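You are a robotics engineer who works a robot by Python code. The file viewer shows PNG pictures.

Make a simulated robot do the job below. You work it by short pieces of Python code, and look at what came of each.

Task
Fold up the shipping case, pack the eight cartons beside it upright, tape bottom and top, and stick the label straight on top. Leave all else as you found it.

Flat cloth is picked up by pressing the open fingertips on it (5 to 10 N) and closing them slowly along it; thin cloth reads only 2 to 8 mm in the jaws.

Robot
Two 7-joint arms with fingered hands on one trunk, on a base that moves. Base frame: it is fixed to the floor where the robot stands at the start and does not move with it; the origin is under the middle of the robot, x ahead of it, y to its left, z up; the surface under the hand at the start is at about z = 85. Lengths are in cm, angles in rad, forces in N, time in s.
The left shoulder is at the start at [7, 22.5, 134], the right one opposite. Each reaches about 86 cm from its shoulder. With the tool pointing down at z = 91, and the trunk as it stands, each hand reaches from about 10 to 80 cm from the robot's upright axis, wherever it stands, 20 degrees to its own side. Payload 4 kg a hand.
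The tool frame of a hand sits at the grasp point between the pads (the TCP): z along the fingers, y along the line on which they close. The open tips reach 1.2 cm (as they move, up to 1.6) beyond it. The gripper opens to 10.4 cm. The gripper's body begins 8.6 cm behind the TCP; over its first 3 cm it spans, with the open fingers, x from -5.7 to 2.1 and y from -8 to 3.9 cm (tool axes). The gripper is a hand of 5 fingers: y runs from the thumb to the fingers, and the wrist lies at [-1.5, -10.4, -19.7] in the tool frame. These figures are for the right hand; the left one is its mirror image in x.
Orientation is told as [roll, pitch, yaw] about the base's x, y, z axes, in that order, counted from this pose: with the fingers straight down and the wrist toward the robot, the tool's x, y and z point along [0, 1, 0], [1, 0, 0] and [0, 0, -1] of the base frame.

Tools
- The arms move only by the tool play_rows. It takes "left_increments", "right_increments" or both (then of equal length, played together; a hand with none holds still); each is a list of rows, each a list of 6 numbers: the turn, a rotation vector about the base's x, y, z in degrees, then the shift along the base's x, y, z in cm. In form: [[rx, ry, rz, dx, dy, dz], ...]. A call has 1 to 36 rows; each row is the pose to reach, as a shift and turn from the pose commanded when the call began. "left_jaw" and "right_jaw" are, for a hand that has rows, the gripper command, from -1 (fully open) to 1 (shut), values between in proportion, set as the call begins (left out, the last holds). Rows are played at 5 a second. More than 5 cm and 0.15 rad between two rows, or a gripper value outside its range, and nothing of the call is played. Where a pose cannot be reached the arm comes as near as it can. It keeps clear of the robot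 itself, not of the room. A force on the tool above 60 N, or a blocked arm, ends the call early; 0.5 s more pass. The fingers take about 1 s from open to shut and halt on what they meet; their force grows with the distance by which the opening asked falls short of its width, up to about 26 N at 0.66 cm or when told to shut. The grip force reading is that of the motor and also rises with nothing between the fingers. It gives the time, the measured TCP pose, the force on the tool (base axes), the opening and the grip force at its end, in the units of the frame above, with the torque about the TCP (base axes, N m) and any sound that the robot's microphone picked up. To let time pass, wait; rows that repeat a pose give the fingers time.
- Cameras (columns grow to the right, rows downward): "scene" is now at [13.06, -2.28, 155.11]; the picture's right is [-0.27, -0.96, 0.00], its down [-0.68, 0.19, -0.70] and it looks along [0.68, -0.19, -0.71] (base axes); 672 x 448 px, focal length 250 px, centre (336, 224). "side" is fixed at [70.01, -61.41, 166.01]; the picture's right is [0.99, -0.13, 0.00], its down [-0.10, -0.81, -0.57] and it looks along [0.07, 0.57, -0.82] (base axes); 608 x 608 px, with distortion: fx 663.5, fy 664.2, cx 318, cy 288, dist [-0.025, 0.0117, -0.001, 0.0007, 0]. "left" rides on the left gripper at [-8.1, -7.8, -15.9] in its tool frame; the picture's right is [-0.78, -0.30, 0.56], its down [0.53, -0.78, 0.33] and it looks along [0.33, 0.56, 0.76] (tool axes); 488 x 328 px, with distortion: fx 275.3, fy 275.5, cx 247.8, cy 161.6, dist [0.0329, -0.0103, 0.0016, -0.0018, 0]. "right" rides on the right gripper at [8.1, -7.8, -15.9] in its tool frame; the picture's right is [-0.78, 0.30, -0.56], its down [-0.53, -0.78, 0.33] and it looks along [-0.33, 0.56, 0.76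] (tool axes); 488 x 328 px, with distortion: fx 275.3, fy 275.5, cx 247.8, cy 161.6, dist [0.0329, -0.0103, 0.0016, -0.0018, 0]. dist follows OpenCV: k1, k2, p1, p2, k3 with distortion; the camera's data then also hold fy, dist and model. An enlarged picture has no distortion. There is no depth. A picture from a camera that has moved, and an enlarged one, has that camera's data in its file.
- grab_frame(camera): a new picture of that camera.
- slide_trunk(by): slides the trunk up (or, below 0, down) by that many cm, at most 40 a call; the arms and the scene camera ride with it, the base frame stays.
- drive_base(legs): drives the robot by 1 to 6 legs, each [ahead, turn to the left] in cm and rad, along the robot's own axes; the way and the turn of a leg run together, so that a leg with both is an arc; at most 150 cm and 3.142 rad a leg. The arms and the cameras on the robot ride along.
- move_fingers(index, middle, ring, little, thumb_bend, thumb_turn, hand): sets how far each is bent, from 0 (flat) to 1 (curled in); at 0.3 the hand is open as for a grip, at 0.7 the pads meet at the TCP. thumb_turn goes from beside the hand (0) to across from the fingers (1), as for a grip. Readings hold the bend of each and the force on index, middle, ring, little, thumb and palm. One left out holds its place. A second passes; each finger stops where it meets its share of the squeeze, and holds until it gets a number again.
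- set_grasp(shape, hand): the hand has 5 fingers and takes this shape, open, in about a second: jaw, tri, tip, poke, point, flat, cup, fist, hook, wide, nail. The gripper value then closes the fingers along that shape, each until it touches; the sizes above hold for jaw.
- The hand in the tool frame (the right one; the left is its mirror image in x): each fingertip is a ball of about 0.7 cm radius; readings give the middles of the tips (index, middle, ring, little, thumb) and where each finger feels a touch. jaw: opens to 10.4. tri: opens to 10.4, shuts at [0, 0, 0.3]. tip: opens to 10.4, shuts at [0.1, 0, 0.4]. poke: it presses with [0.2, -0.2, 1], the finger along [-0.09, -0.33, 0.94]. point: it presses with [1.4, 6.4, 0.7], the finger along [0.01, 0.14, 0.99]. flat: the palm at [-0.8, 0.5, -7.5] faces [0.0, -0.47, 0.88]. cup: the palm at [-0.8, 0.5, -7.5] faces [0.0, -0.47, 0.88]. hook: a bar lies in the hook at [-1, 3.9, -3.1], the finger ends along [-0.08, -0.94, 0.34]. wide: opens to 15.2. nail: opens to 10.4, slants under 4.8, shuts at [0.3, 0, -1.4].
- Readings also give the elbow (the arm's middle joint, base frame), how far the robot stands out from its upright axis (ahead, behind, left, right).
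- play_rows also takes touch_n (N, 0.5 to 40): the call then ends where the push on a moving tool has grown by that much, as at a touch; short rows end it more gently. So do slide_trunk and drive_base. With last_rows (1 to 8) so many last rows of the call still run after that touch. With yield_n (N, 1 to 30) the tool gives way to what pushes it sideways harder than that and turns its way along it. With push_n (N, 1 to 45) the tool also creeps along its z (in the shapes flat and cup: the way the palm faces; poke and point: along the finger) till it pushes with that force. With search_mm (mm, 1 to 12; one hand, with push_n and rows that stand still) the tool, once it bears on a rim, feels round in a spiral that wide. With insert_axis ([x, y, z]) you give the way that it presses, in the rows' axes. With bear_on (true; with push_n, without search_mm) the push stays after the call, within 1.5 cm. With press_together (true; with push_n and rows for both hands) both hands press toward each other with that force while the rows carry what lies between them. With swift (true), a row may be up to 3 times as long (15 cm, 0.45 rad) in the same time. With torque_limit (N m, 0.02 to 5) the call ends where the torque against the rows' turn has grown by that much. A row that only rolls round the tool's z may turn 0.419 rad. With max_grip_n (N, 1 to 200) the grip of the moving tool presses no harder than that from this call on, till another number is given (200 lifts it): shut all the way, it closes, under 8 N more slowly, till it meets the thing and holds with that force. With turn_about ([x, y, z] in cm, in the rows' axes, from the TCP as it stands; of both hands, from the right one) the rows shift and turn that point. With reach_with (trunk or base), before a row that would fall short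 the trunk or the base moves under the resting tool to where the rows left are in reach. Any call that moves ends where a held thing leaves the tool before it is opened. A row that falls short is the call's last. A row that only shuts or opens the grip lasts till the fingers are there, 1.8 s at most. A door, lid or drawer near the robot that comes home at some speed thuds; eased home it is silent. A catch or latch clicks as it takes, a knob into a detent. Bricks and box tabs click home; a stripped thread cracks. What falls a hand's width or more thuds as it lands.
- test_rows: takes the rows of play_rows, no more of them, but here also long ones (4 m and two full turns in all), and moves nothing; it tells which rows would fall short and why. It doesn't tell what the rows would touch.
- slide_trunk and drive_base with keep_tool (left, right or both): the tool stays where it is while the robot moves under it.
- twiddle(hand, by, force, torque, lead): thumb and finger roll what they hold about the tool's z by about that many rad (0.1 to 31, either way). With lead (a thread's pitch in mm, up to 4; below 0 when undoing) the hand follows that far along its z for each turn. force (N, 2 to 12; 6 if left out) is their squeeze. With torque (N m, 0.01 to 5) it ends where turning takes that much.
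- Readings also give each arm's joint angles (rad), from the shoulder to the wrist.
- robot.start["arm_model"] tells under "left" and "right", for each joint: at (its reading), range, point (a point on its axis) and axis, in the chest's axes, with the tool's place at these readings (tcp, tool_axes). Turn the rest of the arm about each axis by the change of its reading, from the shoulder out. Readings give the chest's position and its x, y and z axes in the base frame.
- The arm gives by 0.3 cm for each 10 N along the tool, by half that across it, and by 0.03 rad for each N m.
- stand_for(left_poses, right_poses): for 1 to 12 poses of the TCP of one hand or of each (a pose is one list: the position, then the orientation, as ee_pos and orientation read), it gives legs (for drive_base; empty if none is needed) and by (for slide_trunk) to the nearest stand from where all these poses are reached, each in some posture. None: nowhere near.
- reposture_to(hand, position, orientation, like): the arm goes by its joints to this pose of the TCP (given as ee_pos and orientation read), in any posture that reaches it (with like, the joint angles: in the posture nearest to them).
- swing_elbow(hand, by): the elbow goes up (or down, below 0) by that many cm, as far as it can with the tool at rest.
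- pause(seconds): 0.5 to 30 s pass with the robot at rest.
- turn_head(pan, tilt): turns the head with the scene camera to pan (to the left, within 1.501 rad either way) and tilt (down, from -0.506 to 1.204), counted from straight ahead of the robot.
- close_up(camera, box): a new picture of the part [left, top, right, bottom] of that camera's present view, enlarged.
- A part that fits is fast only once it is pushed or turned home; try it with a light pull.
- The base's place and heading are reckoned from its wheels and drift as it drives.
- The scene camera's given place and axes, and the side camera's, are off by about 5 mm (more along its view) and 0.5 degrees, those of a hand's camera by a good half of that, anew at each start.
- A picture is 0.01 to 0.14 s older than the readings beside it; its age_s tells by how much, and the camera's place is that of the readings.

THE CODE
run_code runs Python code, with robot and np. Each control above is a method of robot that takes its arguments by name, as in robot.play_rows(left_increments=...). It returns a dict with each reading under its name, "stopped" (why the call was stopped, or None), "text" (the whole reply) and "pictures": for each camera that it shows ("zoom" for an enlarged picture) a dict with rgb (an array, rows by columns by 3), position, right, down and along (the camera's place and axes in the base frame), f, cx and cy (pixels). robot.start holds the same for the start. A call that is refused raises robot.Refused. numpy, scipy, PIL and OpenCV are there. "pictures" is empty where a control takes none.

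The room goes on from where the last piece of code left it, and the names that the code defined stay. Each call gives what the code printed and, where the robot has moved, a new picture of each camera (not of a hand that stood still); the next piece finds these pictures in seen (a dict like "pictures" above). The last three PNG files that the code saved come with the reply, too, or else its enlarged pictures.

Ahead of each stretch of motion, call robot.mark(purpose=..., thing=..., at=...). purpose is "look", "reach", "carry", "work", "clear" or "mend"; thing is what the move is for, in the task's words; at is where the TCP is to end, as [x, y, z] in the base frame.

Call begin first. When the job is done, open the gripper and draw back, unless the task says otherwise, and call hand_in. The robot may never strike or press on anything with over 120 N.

Request:
begin()

```text
The code runs in /workdir/runs/start0.
time: 0.0
left_ee_pos: [54.19, 30.31, 100.36]
left_orientation: [-0.001, 0.001, 0.0]
left_contact_force: [-0.3, 0.9, 1.2]
left_torque: [0.02, -0.01, 0.01]
left_width: 10.36
left_grip_force: 0.1
left_shape: jaw
left_bend: [0.3, 0.3, 0.3, 0.3, 0.3, 0.97]
left_finger forces: [0.1, 0.0, 0.0, 0.0, 0.0, 0.0]
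left_fingertips: [[-0.58, 5.8, 0.31], [1.09, 5.94, 0.37], [2.88, 5.99, 0.01], [4.28, 5.62, -1.9], [0.01, -5.94, 0.19]]
left_joint angles: [0.265, 0.518, -0.103, 1.909, 0.436, -1.445, 0.253]
left_elbow: [16.64, 38.56, 106.78]
right_ee_pos: [41.82, -14.2, 107.3]
right_orientation: [0.0, 0.0, 0.002]
right_contact_force: [-0.2, 0.0, -0.2]
right_torque: [0.0, 0.0, 0.03]
right_width: 10.36
right_grip_force: 0.2
right_shape: jaw
right_bend: [0.3, 0.3, 0.3, 0.3, 0.3, 0.97]
right_finger forces: [0.0, 0.0, 0.0, 0.1, 0.0, 0.1]
right_fingertips: [[0.66, 5.8, 0.26], [-1.15, 5.92, 0.48], [-2.74, 5.96, -0.05], [-4.31, 5.72, -1.88], [-0.05, -5.96, 0.19]]
right_joint angles: [0.248, 0.225, -0.41, 2.426, 0.038, -1.974, 0.478]
right_elbow: [16.55, -29.36, 103.02]
trunk travel left (down, up): [-83.5, 10.5]
robot x, y, heading: [-0.42, 0.1, -0.002]
stands out: [61.7, 27.0, 45.9, 35.9]
chest position: [-0.05, -0.01, 134.1]
chest axes: [[1.0, 0.0, -0.0002], [0.0, 1.0, -0.0001], [0.0002, 0.0001, 1.0]]
head pan, tilt: [-0.278, 0.789]
at 0 s; pictures: scene, right, left, side
```

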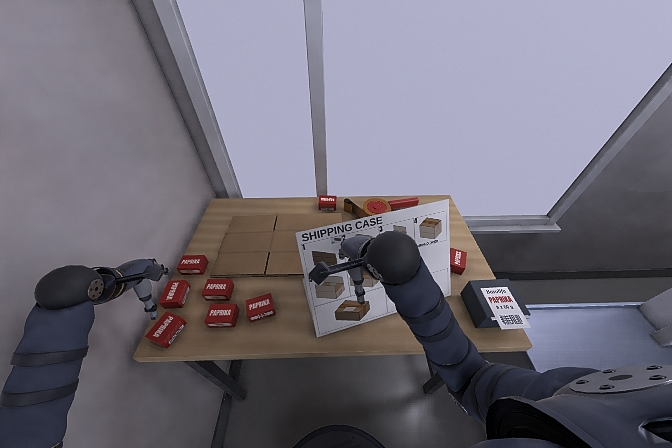

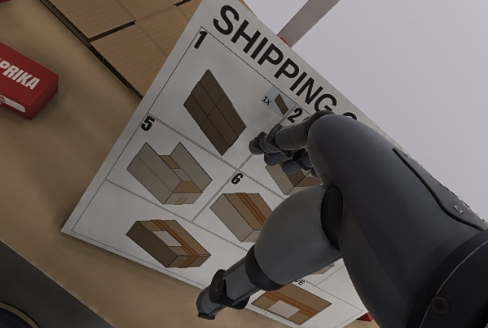

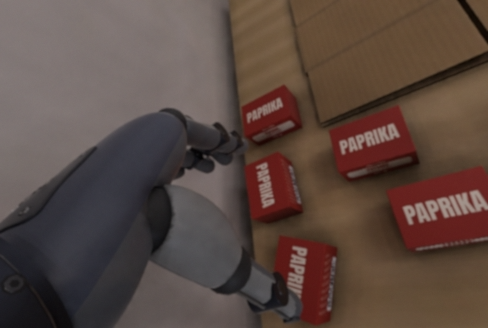

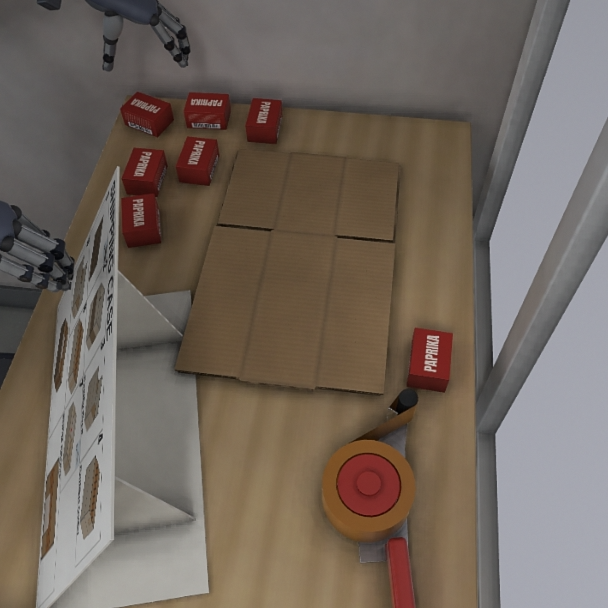

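```python
import numpy as np, cv2
from PIL import Image
print(robot.start.keys())
for k,v in robot.start['pictures'].items():
    print(k,{a:(b if a!='rgb' else b.shape) for a,b in v.items()})
r=robot.close_up(camera='scene',box=[285,185,465,345])
print(r['text'])
r=robot.close_up(camera='right',box=[40,0,400,328])
r=robot.close_up(camera='scene',box=[420,220,560,350])
```

```text
dict_keys(['stopped', 'text', 'time', 'left_ee_pos', 'left_orientation', 'left_contact_force', 'left_torque', 'left_width', 'left_grip_force', 'left_shape', 'left_bend', 'left_finger forces', 'left_fingertips', 'left_joint angles', 'left_elbow', 'right_ee_pos', 'right_orientation', 'right_contact_force', 'right_torque', 'right_width', 'right_grip_force', 'right_shape', 'right_bend', 'right_finger forces', 'right_fingertips', 'right_joint angles', 'right_elbow', 'trunk travel left (down, up)', 'robot x, y, heading', 'stands out', 'chest position', 'chest axes', 'head pan, tilt', 'pictures', 'arm_model'])
scene {'position': array([ 13.06,  -2.28, 155.11]), 'right': array([-2.740e-01, -9.617e-01,  1.000e-04]), 'down': array([-0.6831,  0.1945, -0.704 ]), 'along': array([ 0.677 , -0.193 , -0.7102]), 'f': 250.3, 'cx': 336.0, 'cy': 224.0, 'age_s': 0.018, 'rgb': (448, 672, 3)}
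right {'position': array([ 33.95,  -5.99, 123.18]), 'right': array([ 0.2946, -0.7771,  0.5563]), 'down': array([-0.7775, -0.5333, -0.3332]), 'along': array([ 0.5556, -0.3343, -0.7613]), 'f': 275.3, 'cx': 247.8, 'cy': 161.6, 'fy': 275.5, 'dist': array([ 0.0329, -0.0103,  0.0016, -0.0018,  0.    ]), 'model': 'radial', 'age_s': 0.031, 'rgb': (328, 488, 3)}
left {'position': array([ 46.3 ,  22.27, 116.31]), 'right': array([-0.2942, -0.7774, -0.556 ]), 'down': array([-0.7779,  0.5328, -0.3332]), 'along': array([ 0.5553,  0.3344, -0.7615]), 'f': 275.3, 'cx': 247.8, 'cy': 161.6, 'fy': 275.5, 'dist': array([ 0.0329, -0.0103,  0.0016, -0.0018,  0.    ]), 'model': 'radial', 'age_s': 0.031, 'rgb': (328, 488, 3)}
side {'position': array([ 70.01, -61.41, 166.01]), 'right': array([ 0.9919, -0.1271,  0.    ]), 'down': array([-0.1042, -0.8131, -0.5728]), 'along': array([ 0.0728,  0.5681, -0.8197]), 'f': 663.5, 'cx': 318.0, 'cy': 288.0, 'fy': 664.2, 'dist': array([-0.025 ,  0.0117, -0.001 ,  0.0007,  0.    ]), 'model': 'radial', 'age_s': 0.045, 'rgb': (608, 608, 3)}
2.80 times; it has an f, cx and cy of its own
at 0 s; pictures: 002_zoom.png, 003_zoom.png, 004_zoom.png
```

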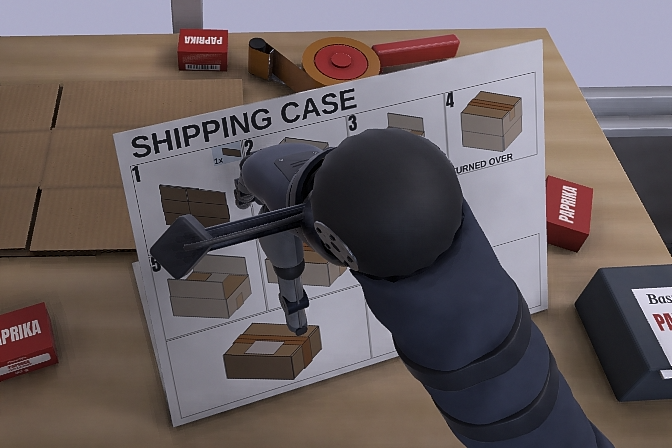

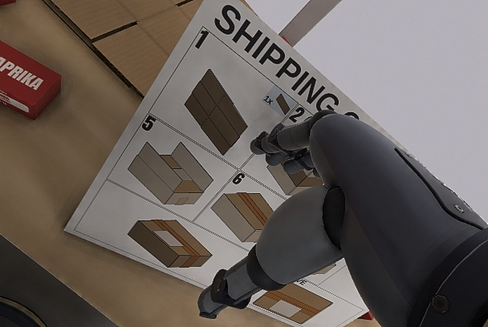

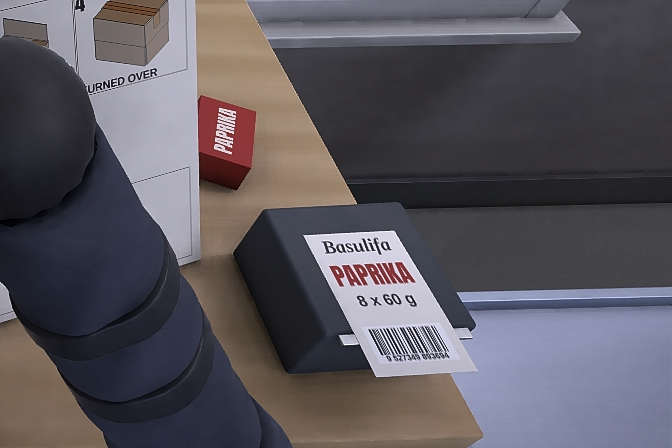

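```python
def zoom(cam,box,name=None):
    r=robot.close_up(camera=cam,box=box)
    p=r['pictures']['zoom']
    if name: Image.fromarray(p['rgb']).save(name)
    return p
z1=zoom('side',[20,150,200,608],'a.png')
z2=zoom('side',[290,310,500,608],'b.png')
z3=zoom('side',[160,130,420,410],'c.png')
```

```text
at 0 s; pictures: a.png, b.png, c.png
```

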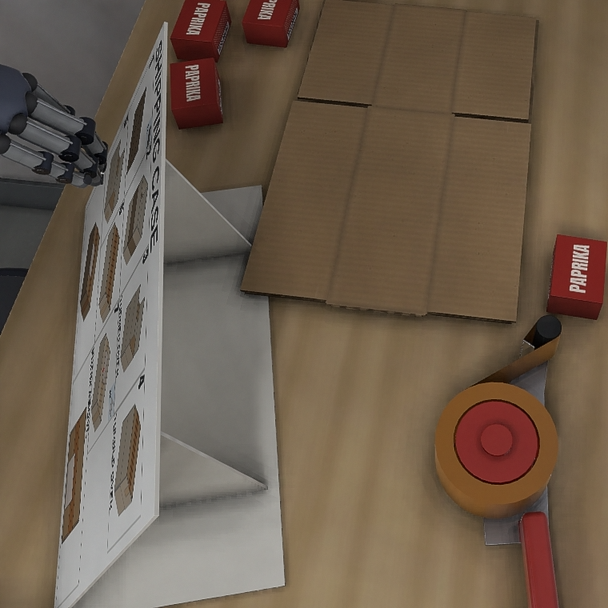

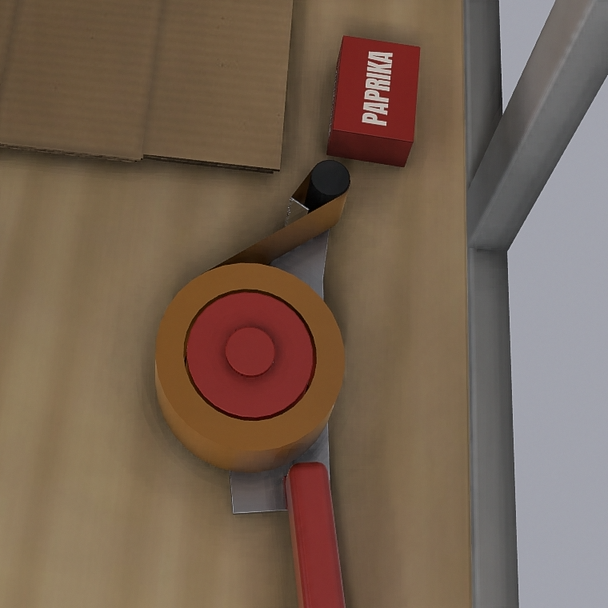

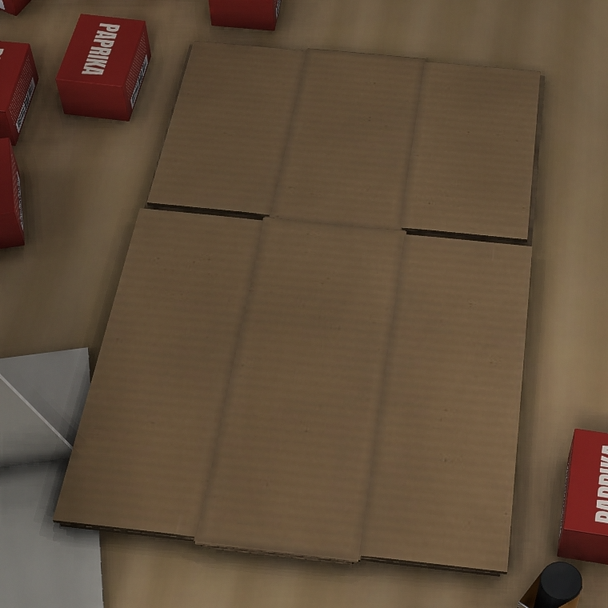

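```python
z1=zoom('right',[110,50,290,200],'a.png')
z2=zoom('right',[110,170,350,328],'b.png')
z3=zoom('scene',[130,200,310,360],'c.png')
```

```text
at 0 s; pictures: a.png, b.png, c.png
```

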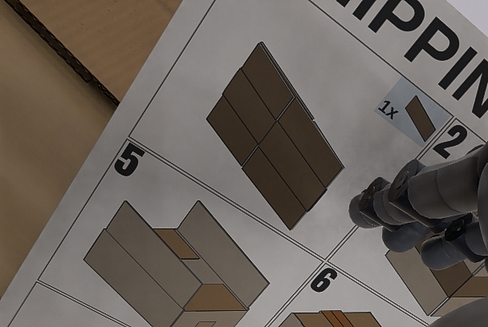

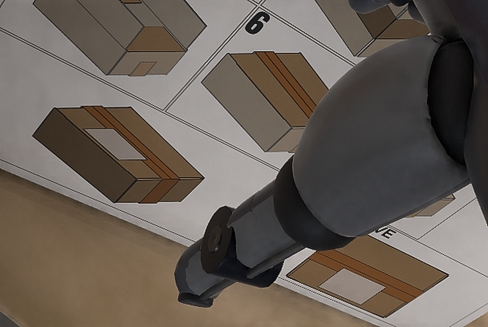

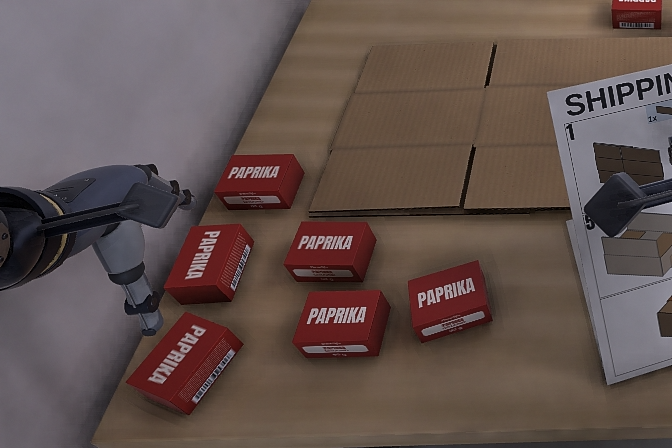

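```python
def ray(p,u,v):
    f=p['f']; fy=p.get('fy',f)
    if 'dist' in p and p['dist'] is not None and np.any(p['dist']):
        K=np.array([[f,0,p['cx']],[0,fy,p['cy']],[0,0,1.]])
        x,y=cv2.undistortPoints(np.array([[[u,v]]],float),K,np.array(p['dist'],float))[0,0]
    else:
        x=(u-p['cx'])/f; y=(v-p['cy'])/fy
    d=np.array(p['right'])*x+np.array(p['down'])*y+np.array(p['along'])
    return np.array(p['position'],float),d/np.linalg.norm(d)
def onz(p,u,v,z):
    o,d=ray(p,u,v); return o+d*(z-o[2])/d[2]
def proj(p,X):
    X=np.atleast_2d(np.array(X,float))-np.array(p['position'])
    c=np.stack([X@np.array(p['right']),X@np.array(p['down']),X@np.array(p['along'])],1)
    f=p['f']; fy=p.get('fy',f)
    K=np.array([[f,0,p['cx']],[0,fy,p['cy']],[0,0,1.]])
    d=np.array(p['dist'],float) if 'dist' in p and p['dist'] is not None else np.zeros(5)
    uv,_=cv2.projectPoints(c,np.zeros(3),np.zeros(3),K,d)
    return uv[:,0]
def tri(*obs):
    A=np.zeros((3,3));b=np.zeros(3);R=[]
    for p,u,v in obs:
        o,d=ray(p,u,v);M=np.eye(3)-np.outer(d,d);A+=M;b+=M@o;R.append((o,M))
    X=np.linalg.solve(A,b)
    return X,[round(float(np.linalg.norm(M@(X-o))),2) for o,M in R]
np.set_printoptions(precision=2,suppress=True,linewidth=160)
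S0=robot.start['pictures']
sc,sd=S0['scene'],S0['side']
print('table')
for u,v in [(135,360),(212,198),(452,196),(532,350)]: print(onz(sc,u,v,85))
for u,v in [(471,122),(128,97)]: print('side',onz(sd,u,v,85))
print('case')
for u,v in [(237,149),(400,162),(384,393),(177,371),(217,225),(395,241)]: print(onz(sd,u,v,85.8))
print(robot.start['arm_model'])
zc=zoom('side',[160,130,420,410])
zs=zoom('scene',[200,190,340,290],'a.png')
zs2=zoom('scene',[310,180,430,240],'b.png')
zs3=zoom('side',[100,75,300,260],'c.png')
```

```text
table
[46.8  41.66 85.  ]
[110.3   26.69  85.  ]
[ 82.62 -75.62  85.  ]
[ 20.87 -58.14  85.  ]
side [109.29  27.5   85.  ]
side [47.44 42.46 85.  ]
case
[66.96 25.02 85.8 ]
[94.29 18.32 85.8 ]
[ 83.67 -23.81  85.8 ]
[ 56.38 -17.02  85.8 ]
[62.84  8.24 85.8 ]
[90.11  1.48 85.8 ]
{'left': {'at': [0.26529, 0.51836, -0.1035, 1.90869, 0.43633, -1.44443, 0.2536], 'range': [[-1.15192, 2.96706], [-0.40143, 2.56563], [-2.56563, 2.56563], [0.03491, 2.51327], [-2.86234, 2.86234], [-2.00713, 2.00713], [-3.00197, 3.00197]], 'point': [[6.98, 15.49, 0.01], [6.98, 22.49, 0.01], [9.24, 27.4, -8.29], [16.44, 38.66, -27.23], [25.88, 37.07, -23.93], [43.64, 31.82, -13.87], [46.95, 31.82, -18.26]], 'axis': [[0.0, -1.0, -0.0001], [0.965, 0.0, 0.2623], [-0.2278, -0.4955, 0.8382], [0.0296, -0.8639, -0.5027], [-0.8427, 0.2489, -0.4774], [-0.2004, -0.968, -0.1511], [-0.602, 0.0, 0.7985]], 'slides': [False, False, False, False, False, False, False], 'tcp': [54.09, 30.32, -33.59], 'tool_axes': [[0.0, 1.0, 0.0001], [1.0, 0.0, 0.0002], [0.0002, 0.0001, -1.0]]}, 'right': {'at': [0.24749, 0.22585, -0.41015, 2.42671, 0.03752, -1.97327, 0.47874], 'range': [[-1.15192, 2.96706], [-0.40143, 2.56563], [-2.56563, 2.56563], [0.03491, 2.51327], [-2.86234, 2.86234], [-2.00713, 2.00713], [-3.00197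, 3.00197]], 'point': [[6.98, -15.51, 0.01], [6.98, -22.51, 0.01], [9.34, -24.73, -9.35], [16.68, -29.12, -30.9], [22.51, -24.62, -23.95], [31.29, -15.69, -7.0], [34.6, -15.69, -11.39]], 'axis': [[0.0, -1.0, -0.0001], [-0.9695, 0.0, -0.2451], [0.2389, -0.2239, -0.9449], [0.3362, -0.8938, 0.2968], [0.4167, 0.4238, 0.8042], [0.3677, -0.8877, 0.2772], [0.6016, -0.0003, -0.7988]], 'slides': [False, False, False, False, False, False, False], 'tcp': [41.73, -14.19, -26.73], 'tool_axes': [[0.0004, 1.0, -0.0001], [1.0, -0.0004, -0.0002], [-0.0002, -0.0001, -1.0]]}}
at 0 s; pictures: a.png, b.png, c.png
```

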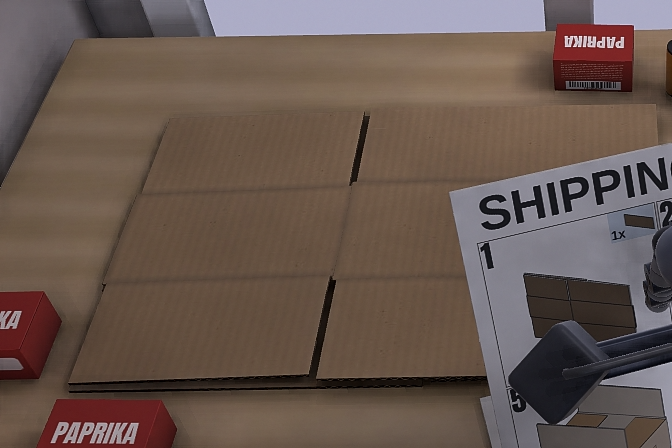

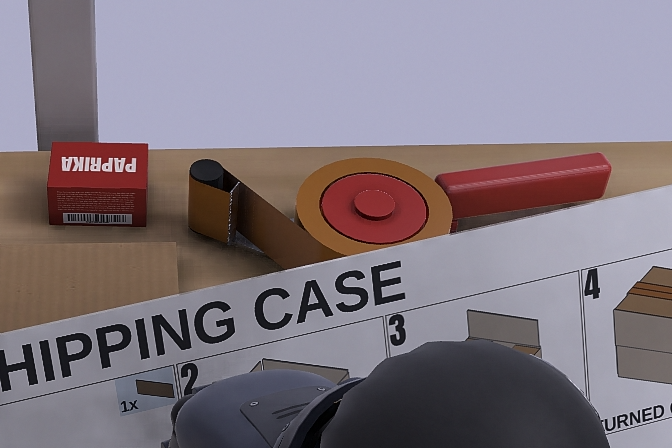

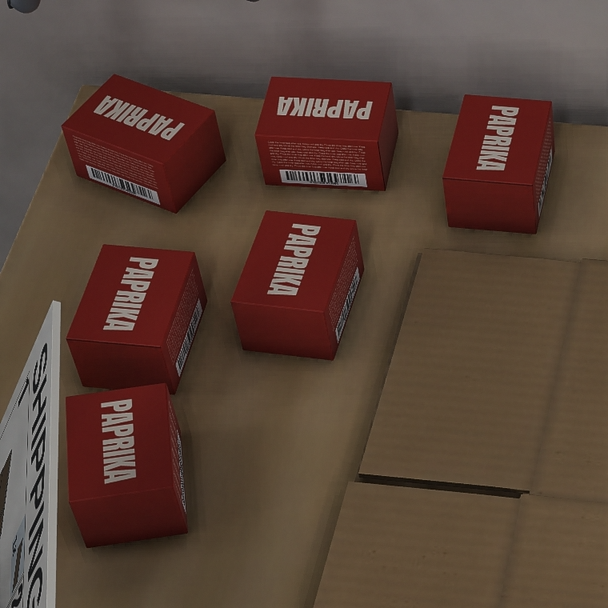

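```python
zS=zoom('scene',[285,185,465,345]); zD=zoom('side',[20,150,200,608])
print('sign TL',tri((zS,113,133),(zD,165,22)))
print('sign TR',tri((zS,542,39),(zD,157,516)))
print('sign BL',onz(zS,173,427,85.3),'BR',onz(zS,548,309,85.3))
print('foot',onz(zD,262,186,85.2),onz(zD,284,586,85.2))
zc1=zoom('scene',[130,200,310,360])
# carton 5
print('c5',tri((zc1,310,292),(zs3,104,244)),tri((zc1,380,291),(zs3,67,339)))
print('c5',tri((zc1,310,292),(zs3,196,252)),tri((zc1,380,291),(zs3,165,347)))
zg=zoom('side',[290,310,500,608])
print('c7',tri((zs2,51,143),(zg,419,47)),tri((zs2,148,144),(zg,413,141)),tri((zs2,147,172),(zg,333,134)),tri((zs2,48,171),(zg,343,37)))
print('c7 bottom',tri((zs2,146,227),(zg,328,154)))
print('roller top',tri((zs2,206,168),(zg,330,179)))
print('hub',tri((zs2,374,202),(zg,250,350)))
print('handle near',tri((zs2,440,180),(zg,308,465)))
# rectified top view
def ortho(p,x0,x1,y0,y1,z,res=0.1,ang=0,org=(0,0)):
    xs=np.arange(x1,x0,-res); ys=np.arange(y1,y0,-res)
    X,Y=np.meshgrid(xs,ys,indexing='ij')
    c,s=np.cos(ang),np.sin(ang)
    P=np.stack([org[0]+c*X-s*Y,org[1]+s*X+c*Y,np.full_like(X,z)],-1).reshape(-1,3)
    Q=P-np.array(p['position'])
    x=(Q@p['right'])/(Q@p['along']); y=(Q@p['down'])/(Q@p['along'])
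    if 'dist' in p and p['dist'] is not None:
        k1,k2,p1,p2,k3=p['dist']; r2=x*x+y*y; g=1+k1*r2+k2*r2*r2
        x,y=x*g+2*p1*x*y+p2*(r2+2*x*x),y*g+p1*(r2+2*y*y)+2*p2*x*y
    u=(x*p['f']+p['cx']).reshape(X.shape).astype(np.float32); v=(y*p.get('fy',p['f'])+p['cy']).reshape(X.shape).astype(np.float32)
    return cv2.remap(np.ascontiguousarray(p['rgb']),u,v,cv2.INTER_CUBIC)
def grid(img,x0,x1,y0,y1,res,step=10):
    img=img.copy()
    for x in np.arange(np.ceil(x0/step)*step,x1,step):
        r=int(round((x1-x)/res)); cv2.line(img,(0,r),(img.shape[1],r),(0,255,255),1); cv2.putText(img,str(int(x)),(2,r-2),0,0.4,(255,255,0),1)
    for y in np.arange(np.ceil(y0/step)*step,y1,step):
        c=int(round((y1-y)/res)); cv2.line(img,(c,0),(c,img.shape[0]),(0,255,255),1); cv2.putText(img,str(int(y)),(c+2,12),0,0.4,(255,255,0),1)
    return img
A=np.radians(-14)
for nm,p in (('a',sd),('b',sc)):
    Image.fromarray(grid(ortho(p,25,110,-60,62,85.6,0.12,A),25,110,-60,62,0.12)).save(nm+'.png')
```

```text
sign TL (array([ 54.2 ,  -4.08, 111.83]), [0.03, 0.03])
sign TR (array([ 55.42, -45.97, 111.67]), [0.15, 0.15])
sign BL [39.39 -4.38 85.3 ] BR [ 40.4 -46.6  85.3]
foot [58.4  -3.52 85.2 ] [ 59.52 -45.51  85.2 ]
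c5 (array([51.5 , 20.11, 93.54]), [0.8, 0.8]) (array([49.88, 13.82, 93.28]), [0.91, 0.91])
c5 (array([55.04, 22.49, 89.23]), [0.11, 0.11]) (array([53.39, 15.8 , 88.94]), [0.1, 0.1])
c7 (array([ 93.78, -17.95,  89.33]), [0.02, 0.02]) (array([ 91.65, -24.8 ,  89.43]), [0.08, 0.08]) (array([ 86.83, -23.75,  90.47]), [0.4, 0.4]) (array([ 88.88, -16.92,  90.52]), [0.33, 0.33])
c7 bottom (array([ 86.88, -23.26,  85.68]), [0.12, 0.12])
roller top (array([ 85.6 , -27.44,  91.27]), [0.04, 0.04])
hub (array([ 78.88, -37.34,  91.43]), [0.07, 0.07])
handle near (array([ 81.12, -43.54,  90.12]), [0.02, 0.02])
at 0 s; pictures: a.png, b.png
```

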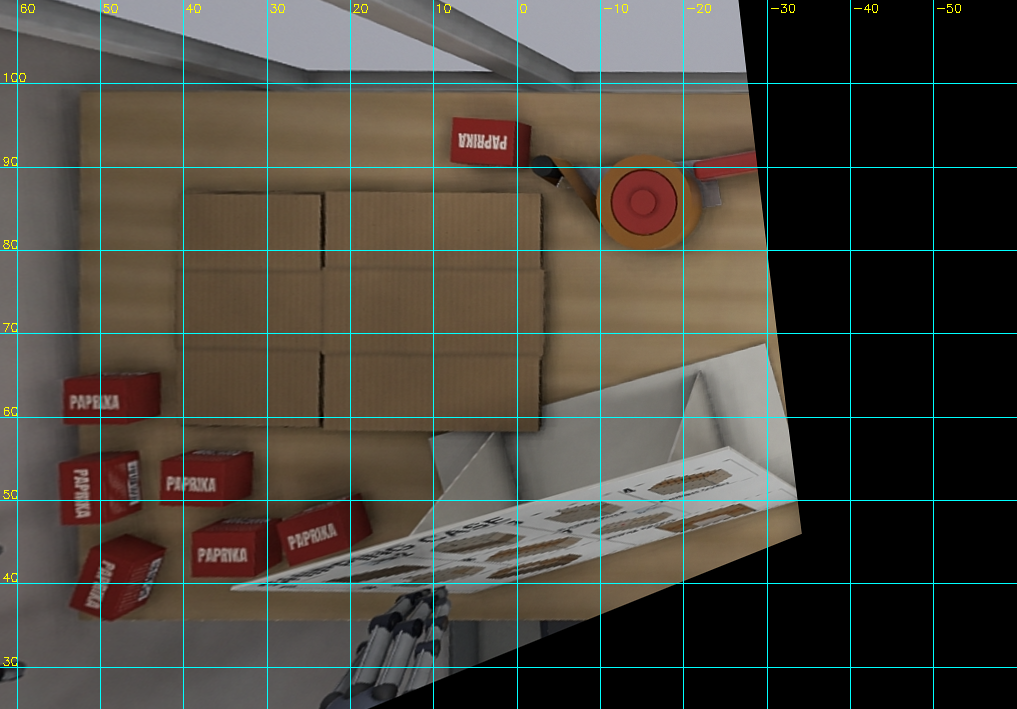

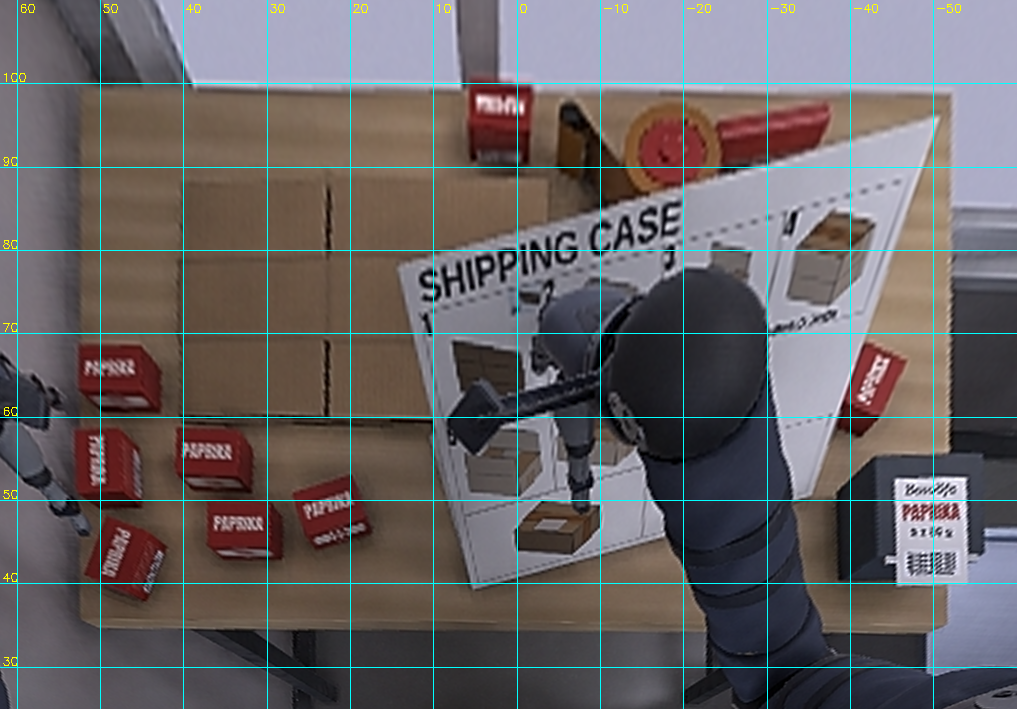

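```python
A=np.radians(-14.0)
Rt=np.array([[np.cos(A),-np.sin(A),0],[np.sin(A),np.cos(A),0],[0,0,1]])
def B(p): return Rt@np.array(p,float)
def T(p): return Rt.T@np.array(p,float)
z=zoom('scene',[150,330,420,448])
Image.fromarray(np.clip((z['rgb']/255.)**0.6*255,0,255).astype(np.uint8)).save('a.png')
zw=z
z=zoom('scene',[100,0,400,230],'b.png'); zw2=z
z=zoom('side',[0,230,130,420])
Image.fromarray(np.clip((z['rgb']/255.)**0.6*255,0,255).astype(np.uint8)).save('c.png')
for (u,v) in [(230,400),(212,448),(243,360)]: print(T(onz(sc,u,v,0)))
print(tri((sc,320,150),(sd,545,313)))
```

```text
[41.34 54.52  0.  ]
[23.03 57.96  0.  ]
[60.1  52.13  0.  ]
(array([102.04, -22.6 , 103.44]), [2.11, 2.11])
at 0 s; pictures: a.png, b.png, c.png
```

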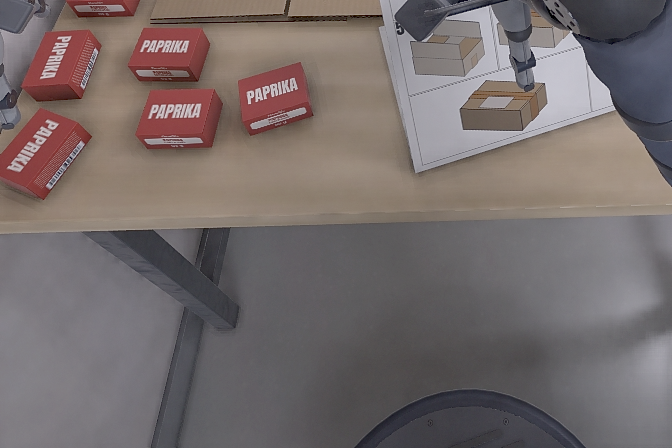

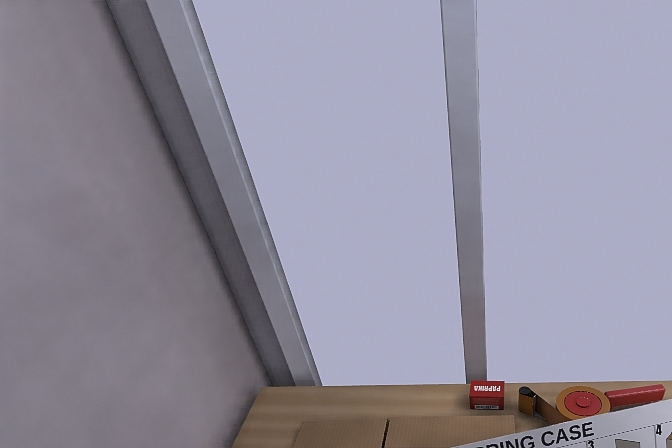

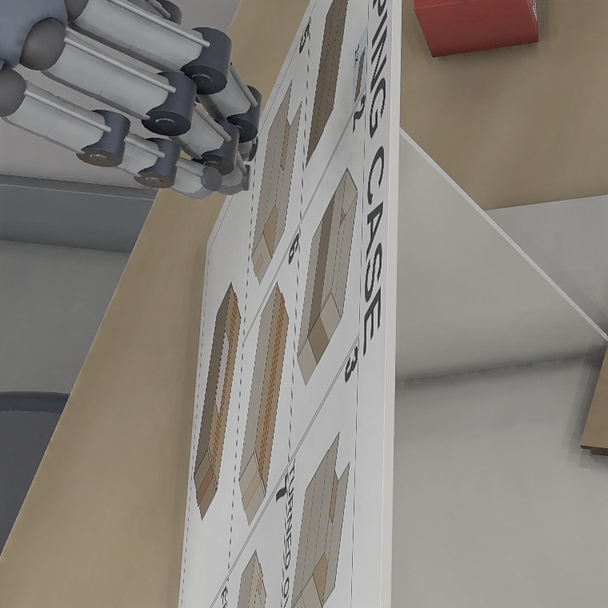

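```python
for (u,v) in [(176,447),(203,325),(229,229)]: print('skirt foot',T(onz(zw,u,v,0)))
for (u,v) in [(236,328),(222,332)]: print('leg',T(onz(zw,u,v,0)))
def planeview(p,O,ex,ey,w,h,res):
    X,Y=np.meshgrid(np.arange(0,w,res),np.arange(0,h,res))
    P=(np.array(O)+X[...,None]*np.array(ex)+Y[...,None]*np.array(ey)).reshape(-1,3)
    Q=P-np.array(p['position'])
    x=(Q@p['right'])/(Q@p['along']); y=(Q@p['down'])/(Q@p['along'])
    if 'dist' in p and p['dist'] is not None:
        k1,k2,p1,p2,k3=p['dist']; r2=x*x+y*y; g=1+k1*r2+k2*r2*r2
        x,y=x*g+2*p1*x*y+p2*(r2+2*x*x),y*g+p1*(r2+2*y*y)+2*p2*x*y
    u=(x*p['f']+p['cx']).reshape(X.shape).astype(np.float32); v=(y*p.get('fy',p['f'])+p['cy']).reshape(X.shape).astype(np.float32)
    return cv2.remap(np.ascontiguousarray(p['rgb']),u,v,cv2.INTER_CUBIC)
TL=np.array([54.2,-4.08,111.83]);TR=np.array([55.42,-45.97,111.67]);BL=np.array([39.39,-4.38,85.3])
ex=(TR-TL)/np.linalg.norm(TR-TL); ey=(BL-TL)/np.linalg.norm(BL-TL)
# stitch from side zooms
acc=None
for y0 in range(150,560,70):
    p=zoom('side',[28,y0,130,y0+102])
    im=planeview(p,TL,ex,ey,42,30,0.04)
    acc=im if acc is None else np.where((cv2.erode((im.sum(2)>0).astype(np.uint8),np.ones((9,9)))>0)[...,None],im,acc)
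Image.fromarray(acc).save('a.png')
Image.fromarray(planeview(S0['right'],TL,ex,ey,42,30,0.04)).save('b.png')
Image.fromarray(planeview(zS,TL,ex,ey,42,30,0.04)).save('c.png')
```

```text
skirt foot [23.06 53.96  0.  ]
skirt foot [41.95 53.86  0.  ]
skirt foot [60.13 52.68 -0.  ]
leg [41.2  46.91  0.  ]
leg [40.61 49.64  0.  ]
at 0 s; pictures: a.png, b.png, c.png
```

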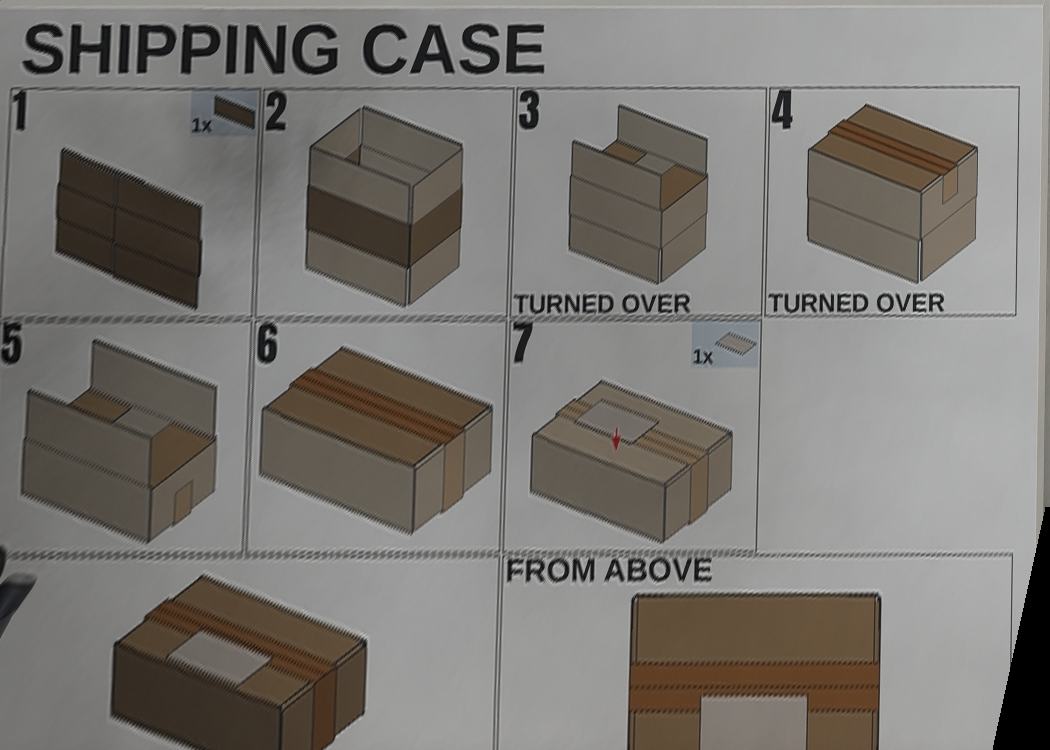

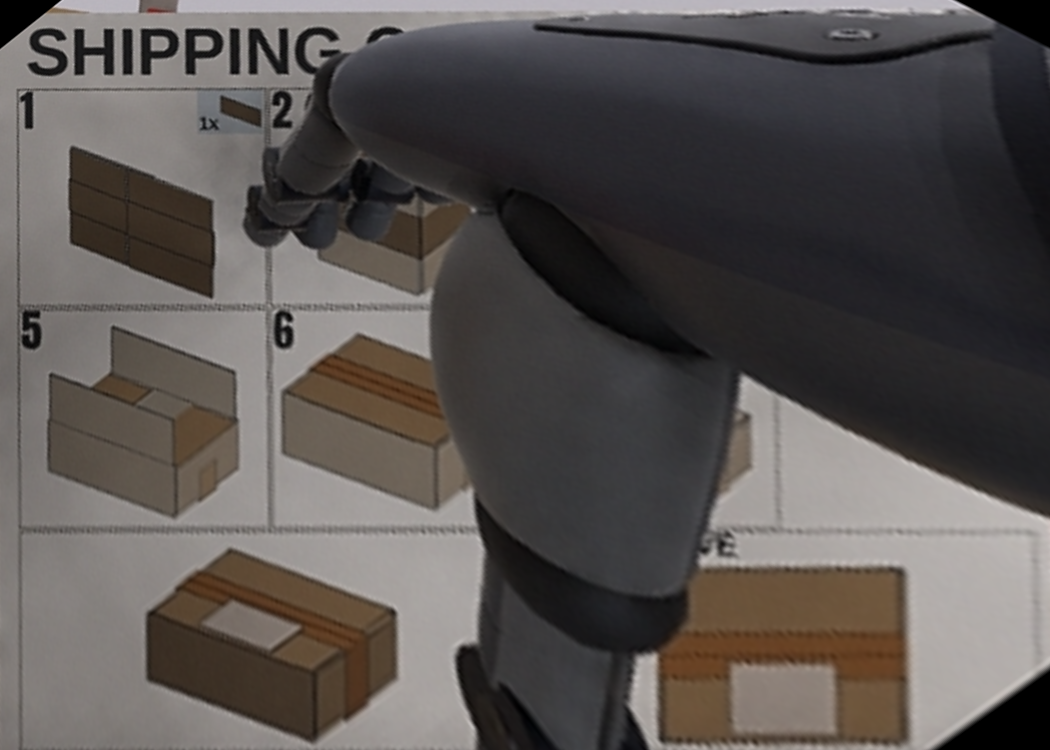

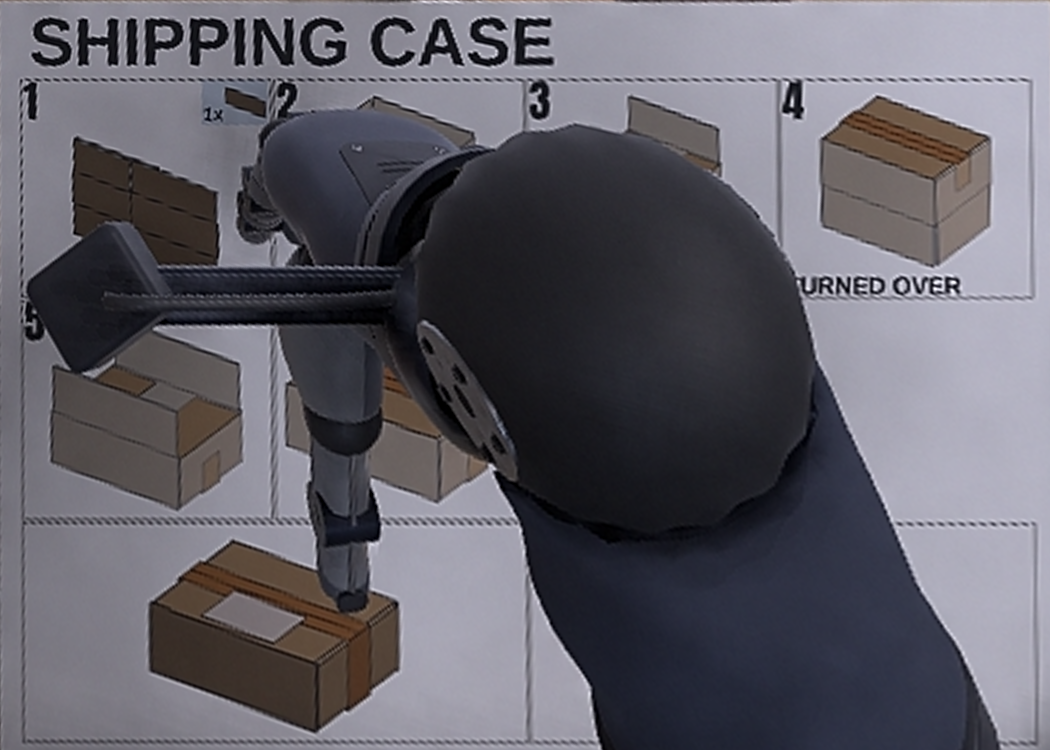

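```python
from scipy.spatial.transform import Rotation as Ro
AM=robot.start['arm_model']
def fk(h,q):
    m=AM[h]; R=np.eye(3); t=np.zeros(3); P=[];Ax=[]
    for i in range(7):
        p=np.array(m['point'][i]); a=np.array(m['axis'][i]); a=a/np.linalg.norm(a)
        P.append(R@p+t); Ax.append(R@a)
        Ri=Ro.from_rotvec(a*(q[i]-m['at'][i])).as_matrix()
        t=t+R@(p-Ri@p); R=R@Ri
    return R@np.array(m['tcp'])+t, R@np.array(m['tool_axes']).T, np.array(P), np.array(Ax)
for h in ('left','right'):
    p,R,P,Ax=fk(h,np.zeros(7)); print(h,p,'\n',R,'\n',P,'\n',Ax)
r=robot.test_rows(right_increments=[[0,0,0,0,0,10],[0,0,0,45,-25,-15]])
print(r['text']); print(r.keys())
zA=zoom('side',[165,330,267,432],'a.png'); zB=zoom('side',[270,330,400,430],'b.png'); zC=zoom('scene',[205,235,317,310],'c.png')
```

```text
left [  3.46  20.99 -86.03] 
 [[-0.   0.8 -0.6]
 [ 1.   0.   0. ]
 [ 0.  -0.6 -0.8]] 
 [[  6.98  15.49   0.01]
 [  6.98  22.49   0.01]
 [  6.98  22.49  -9.89]
 [  8.98  22.49 -32.99]
 [  6.98  22.5  -42.92]
 [  6.98  22.49 -63.99]
 [  6.98  22.49 -69.49]] 
 [[ 0. -1. -0.]
 [ 1.  0.  0.]
 [-0. -0.  1.]
 [ 0. -1. -0.]
 [-0. -0.  1.]
 [ 0. -1. -0.]
 [-0. -0.  1.]]
right [  3.46 -21.   -86.03] 
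 [[ 0.   0.8 -0.6]
 [ 1.  -0.   0. ]
 [-0.  -0.6 -0.8]] 
 [[  6.98 -15.51   0.01]
 [  6.98 -22.51   0.01]
 [  6.98 -22.51  -9.89]
 [  8.98 -22.51 -32.99]
 [  6.98 -22.51 -42.92]
 [  6.98 -22.51 -63.99]
 [  6.99 -22.51 -69.49]] 
 [[ 0. -1. -0.]
 [-1. -0. -0.]
 [ 0.  0. -1.]
 [-0. -1. -0.]
 [ 0.  0. -1.]
 [-0. -1.  0.]
 [ 0. -0. -1.]]
right hand would fall short: row 2 (row 2: the arm is stretched; short by 11.4 cm and 0.0 rad; no clear posture reaches the last pose from here; it does with the base 20.0 cm ahead and 0.0 to the left; with reach_with the robot looks for a place from which the rows are in reach)
right fingertips at the last pose, as now bent (base frame): [[92.5, -38.6, 92.0], [92.6, -40.3, 91.9], [92.6, -42.0, 92.3], [92.4, -43.5, 94.2], [80.8, -39.2, 92.1]]
dict_keys(['stopped', 'text', 'right hand would fall short', 'right fingertips at the last pose, as now bent (base frame)', 'pictures'])
at 0 s; pictures: scene, side, a.png, b.png, c.png
```

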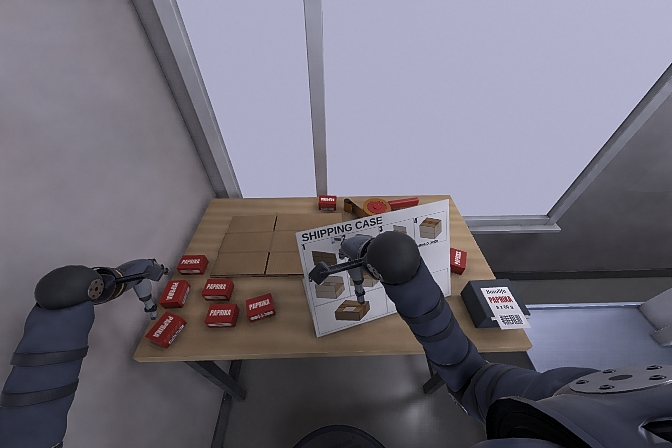

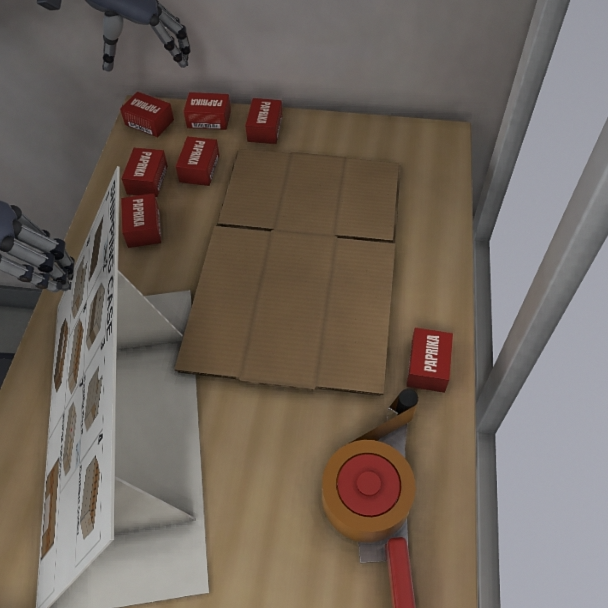

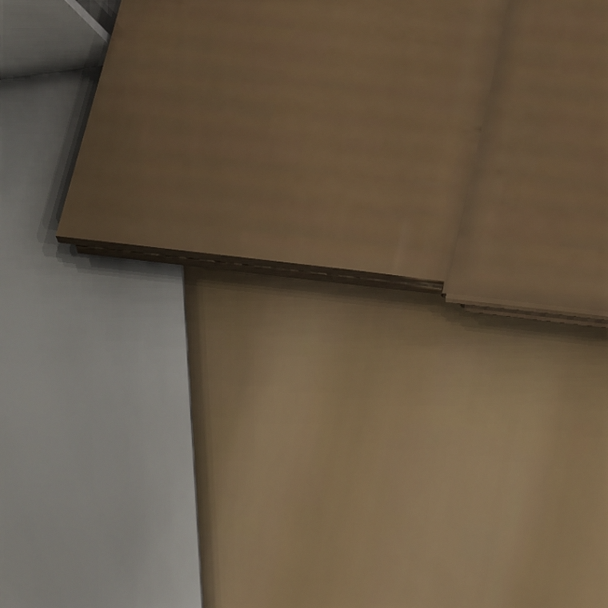

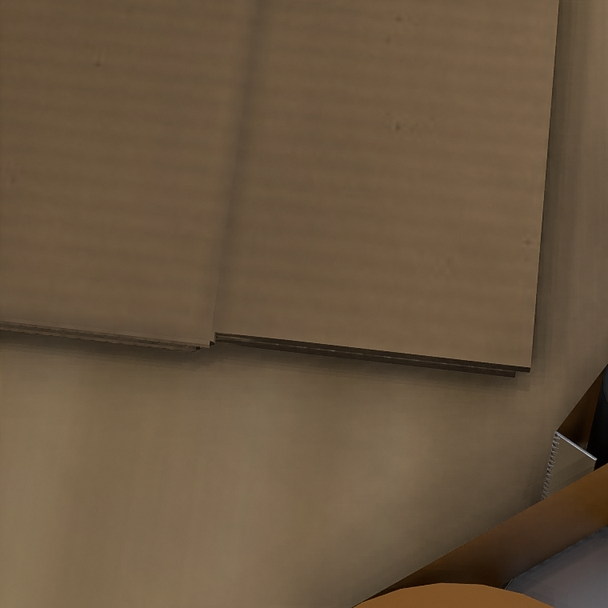

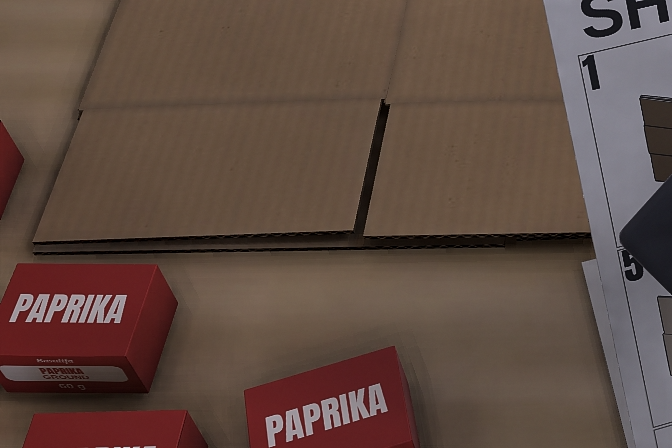

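```python
def tt(name,*o):
    X,e=tri(*o); print(name,T(X),e); return T(X)
tt('far right top',(zB,531,368),(zs,657,104))
tt('near left top',(zC,33,241),(zc,191,45))
tt('far left top',(zs,171,116),(zc,540,72))
tt('slot near short',(zC,353,230),(zc,147,203))
tt('slot near long',(zC,364,235),(zc,144,208))
tt('slot far short',(zs,364,112),(zc,527,239))
tt('slot far long',(zs,370,114),(zc,531,246))
tt('slot near root',(zC,384,101),(zc,267,215))
tt('slot far root',(zs,353,182),(zc,404,229))
tt('table far left',(zs,72,40),(sd,471,122))
for z in (85.4,86,86.7,87.2):
    print(z,T(onz(zA,57,238,z)),T(onz(zA,445,297,z)),T(onz(zB,213,342,z)),T(onz(zB,531,368,z)))
zL=zoom('left',[290,0,488,133],'a.png')
zR=zoom('right',[40,0,220,121],'b.png')
```

```text
far right top [86.79 -3.68 87.  ] [0.11, 0.11]
near left top [59.34 39.67 86.38] [0.13, 0.13]
far left top [86.81 39.35 86.75] [0.02, 0.02]
slot near short [59.3  22.63 86.82] [0.04, 0.04]
slot near long [59.12 22.11 86.7 ] [0.14, 0.14]
slot far short [86.64 22.33 86.95] [0.07, 0.07]
slot far long [86.94 21.99 86.5 ] [0.17, 0.17]
slot near root [68.06 22.35 86.93] [0.11, 0.11]
slot far root [77.93 22.06 87.14] [0.09, 0.09]
table far left [99.26 52.39 85.57] [0.03, 0.03]
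85.4 [58.32 -2.57 85.4 ] [67.46 -3.02 85.4 ] [77.8  -3.03 85.4 ] [86.92 -2.78 85.4 ]
86 [58.5  -2.87 86.  ] [67.57 -3.31 86.  ] [77.84 -3.32 86.  ] [86.89 -3.08 86.  ]
86.7 [58.71 -3.22 86.7 ] [67.7  -3.65 86.7 ] [77.88 -3.67 86.7 ] [86.85 -3.43 86.7 ]
87.2 [58.86 -3.46 87.2 ] [67.8 -3.9 87.2] [77.91 -3.91 87.2 ] [86.83 -3.67 87.2 ]
at 0 s; pictures: a.png, b.png
```

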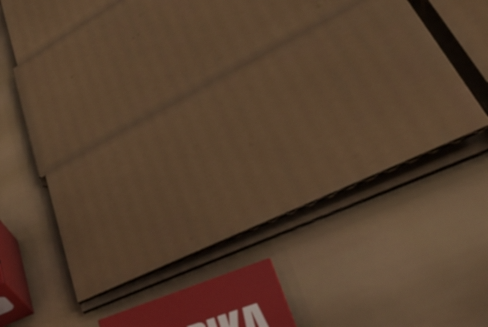

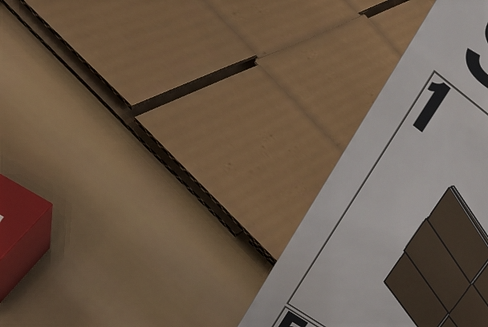

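```python
R0=np.array([[0,1,0],[1,0,0],[0,0,-1.]]).T
def rpy2R(o): return Ro.from_euler('xyz',o).as_matrix()@R0
def R2rpy(R): return Ro.from_matrix(R@R0.T).as_euler('xyz')
def Rx(d): return Ro.from_euler('x',d,degrees=True).as_matrix()
def Ry(d): return Ro.from_euler('y',d,degrees=True).as_matrix()
def Rz(d): return Ro.from_euler('z',d,degrees=True).as_matrix()
def pose(pT,RT): return list(B(pT))+list(R2rpy(Rt@RT))
for x in (80,88,92,96,100,105):
    r=robot.stand_for(right_poses=[pose([x,-20,88],R0)],left_poses=[pose([x,20,88],R0)])
    print(x,r['text'])
```

```text
80 legs: [[0.0, -0.588], [27.04, 0.0], [0.0, 0.588]]
by: 0.0
88 legs: [[0.0, -0.464], [33.54, 0.0], [0.0, 0.464]]
by: 0.0
92 legs: [[0.0, -0.464], [33.54, 0.0], [0.0, 0.464]]
by: -10.0
96 legs: [[0.0, -0.244], [30.92, 0.0], [0.0, -0.017]]
by: -10.0
100 legs: [[0.0, -0.197], [38.24, 0.0], [0.0, -0.065]]
by: 0.0
105 legs: [[0.0, -0.197], [38.24, 0.0], [0.0, -0.065]]
by: 0.0
at 0 s; pictures: scene, side
```

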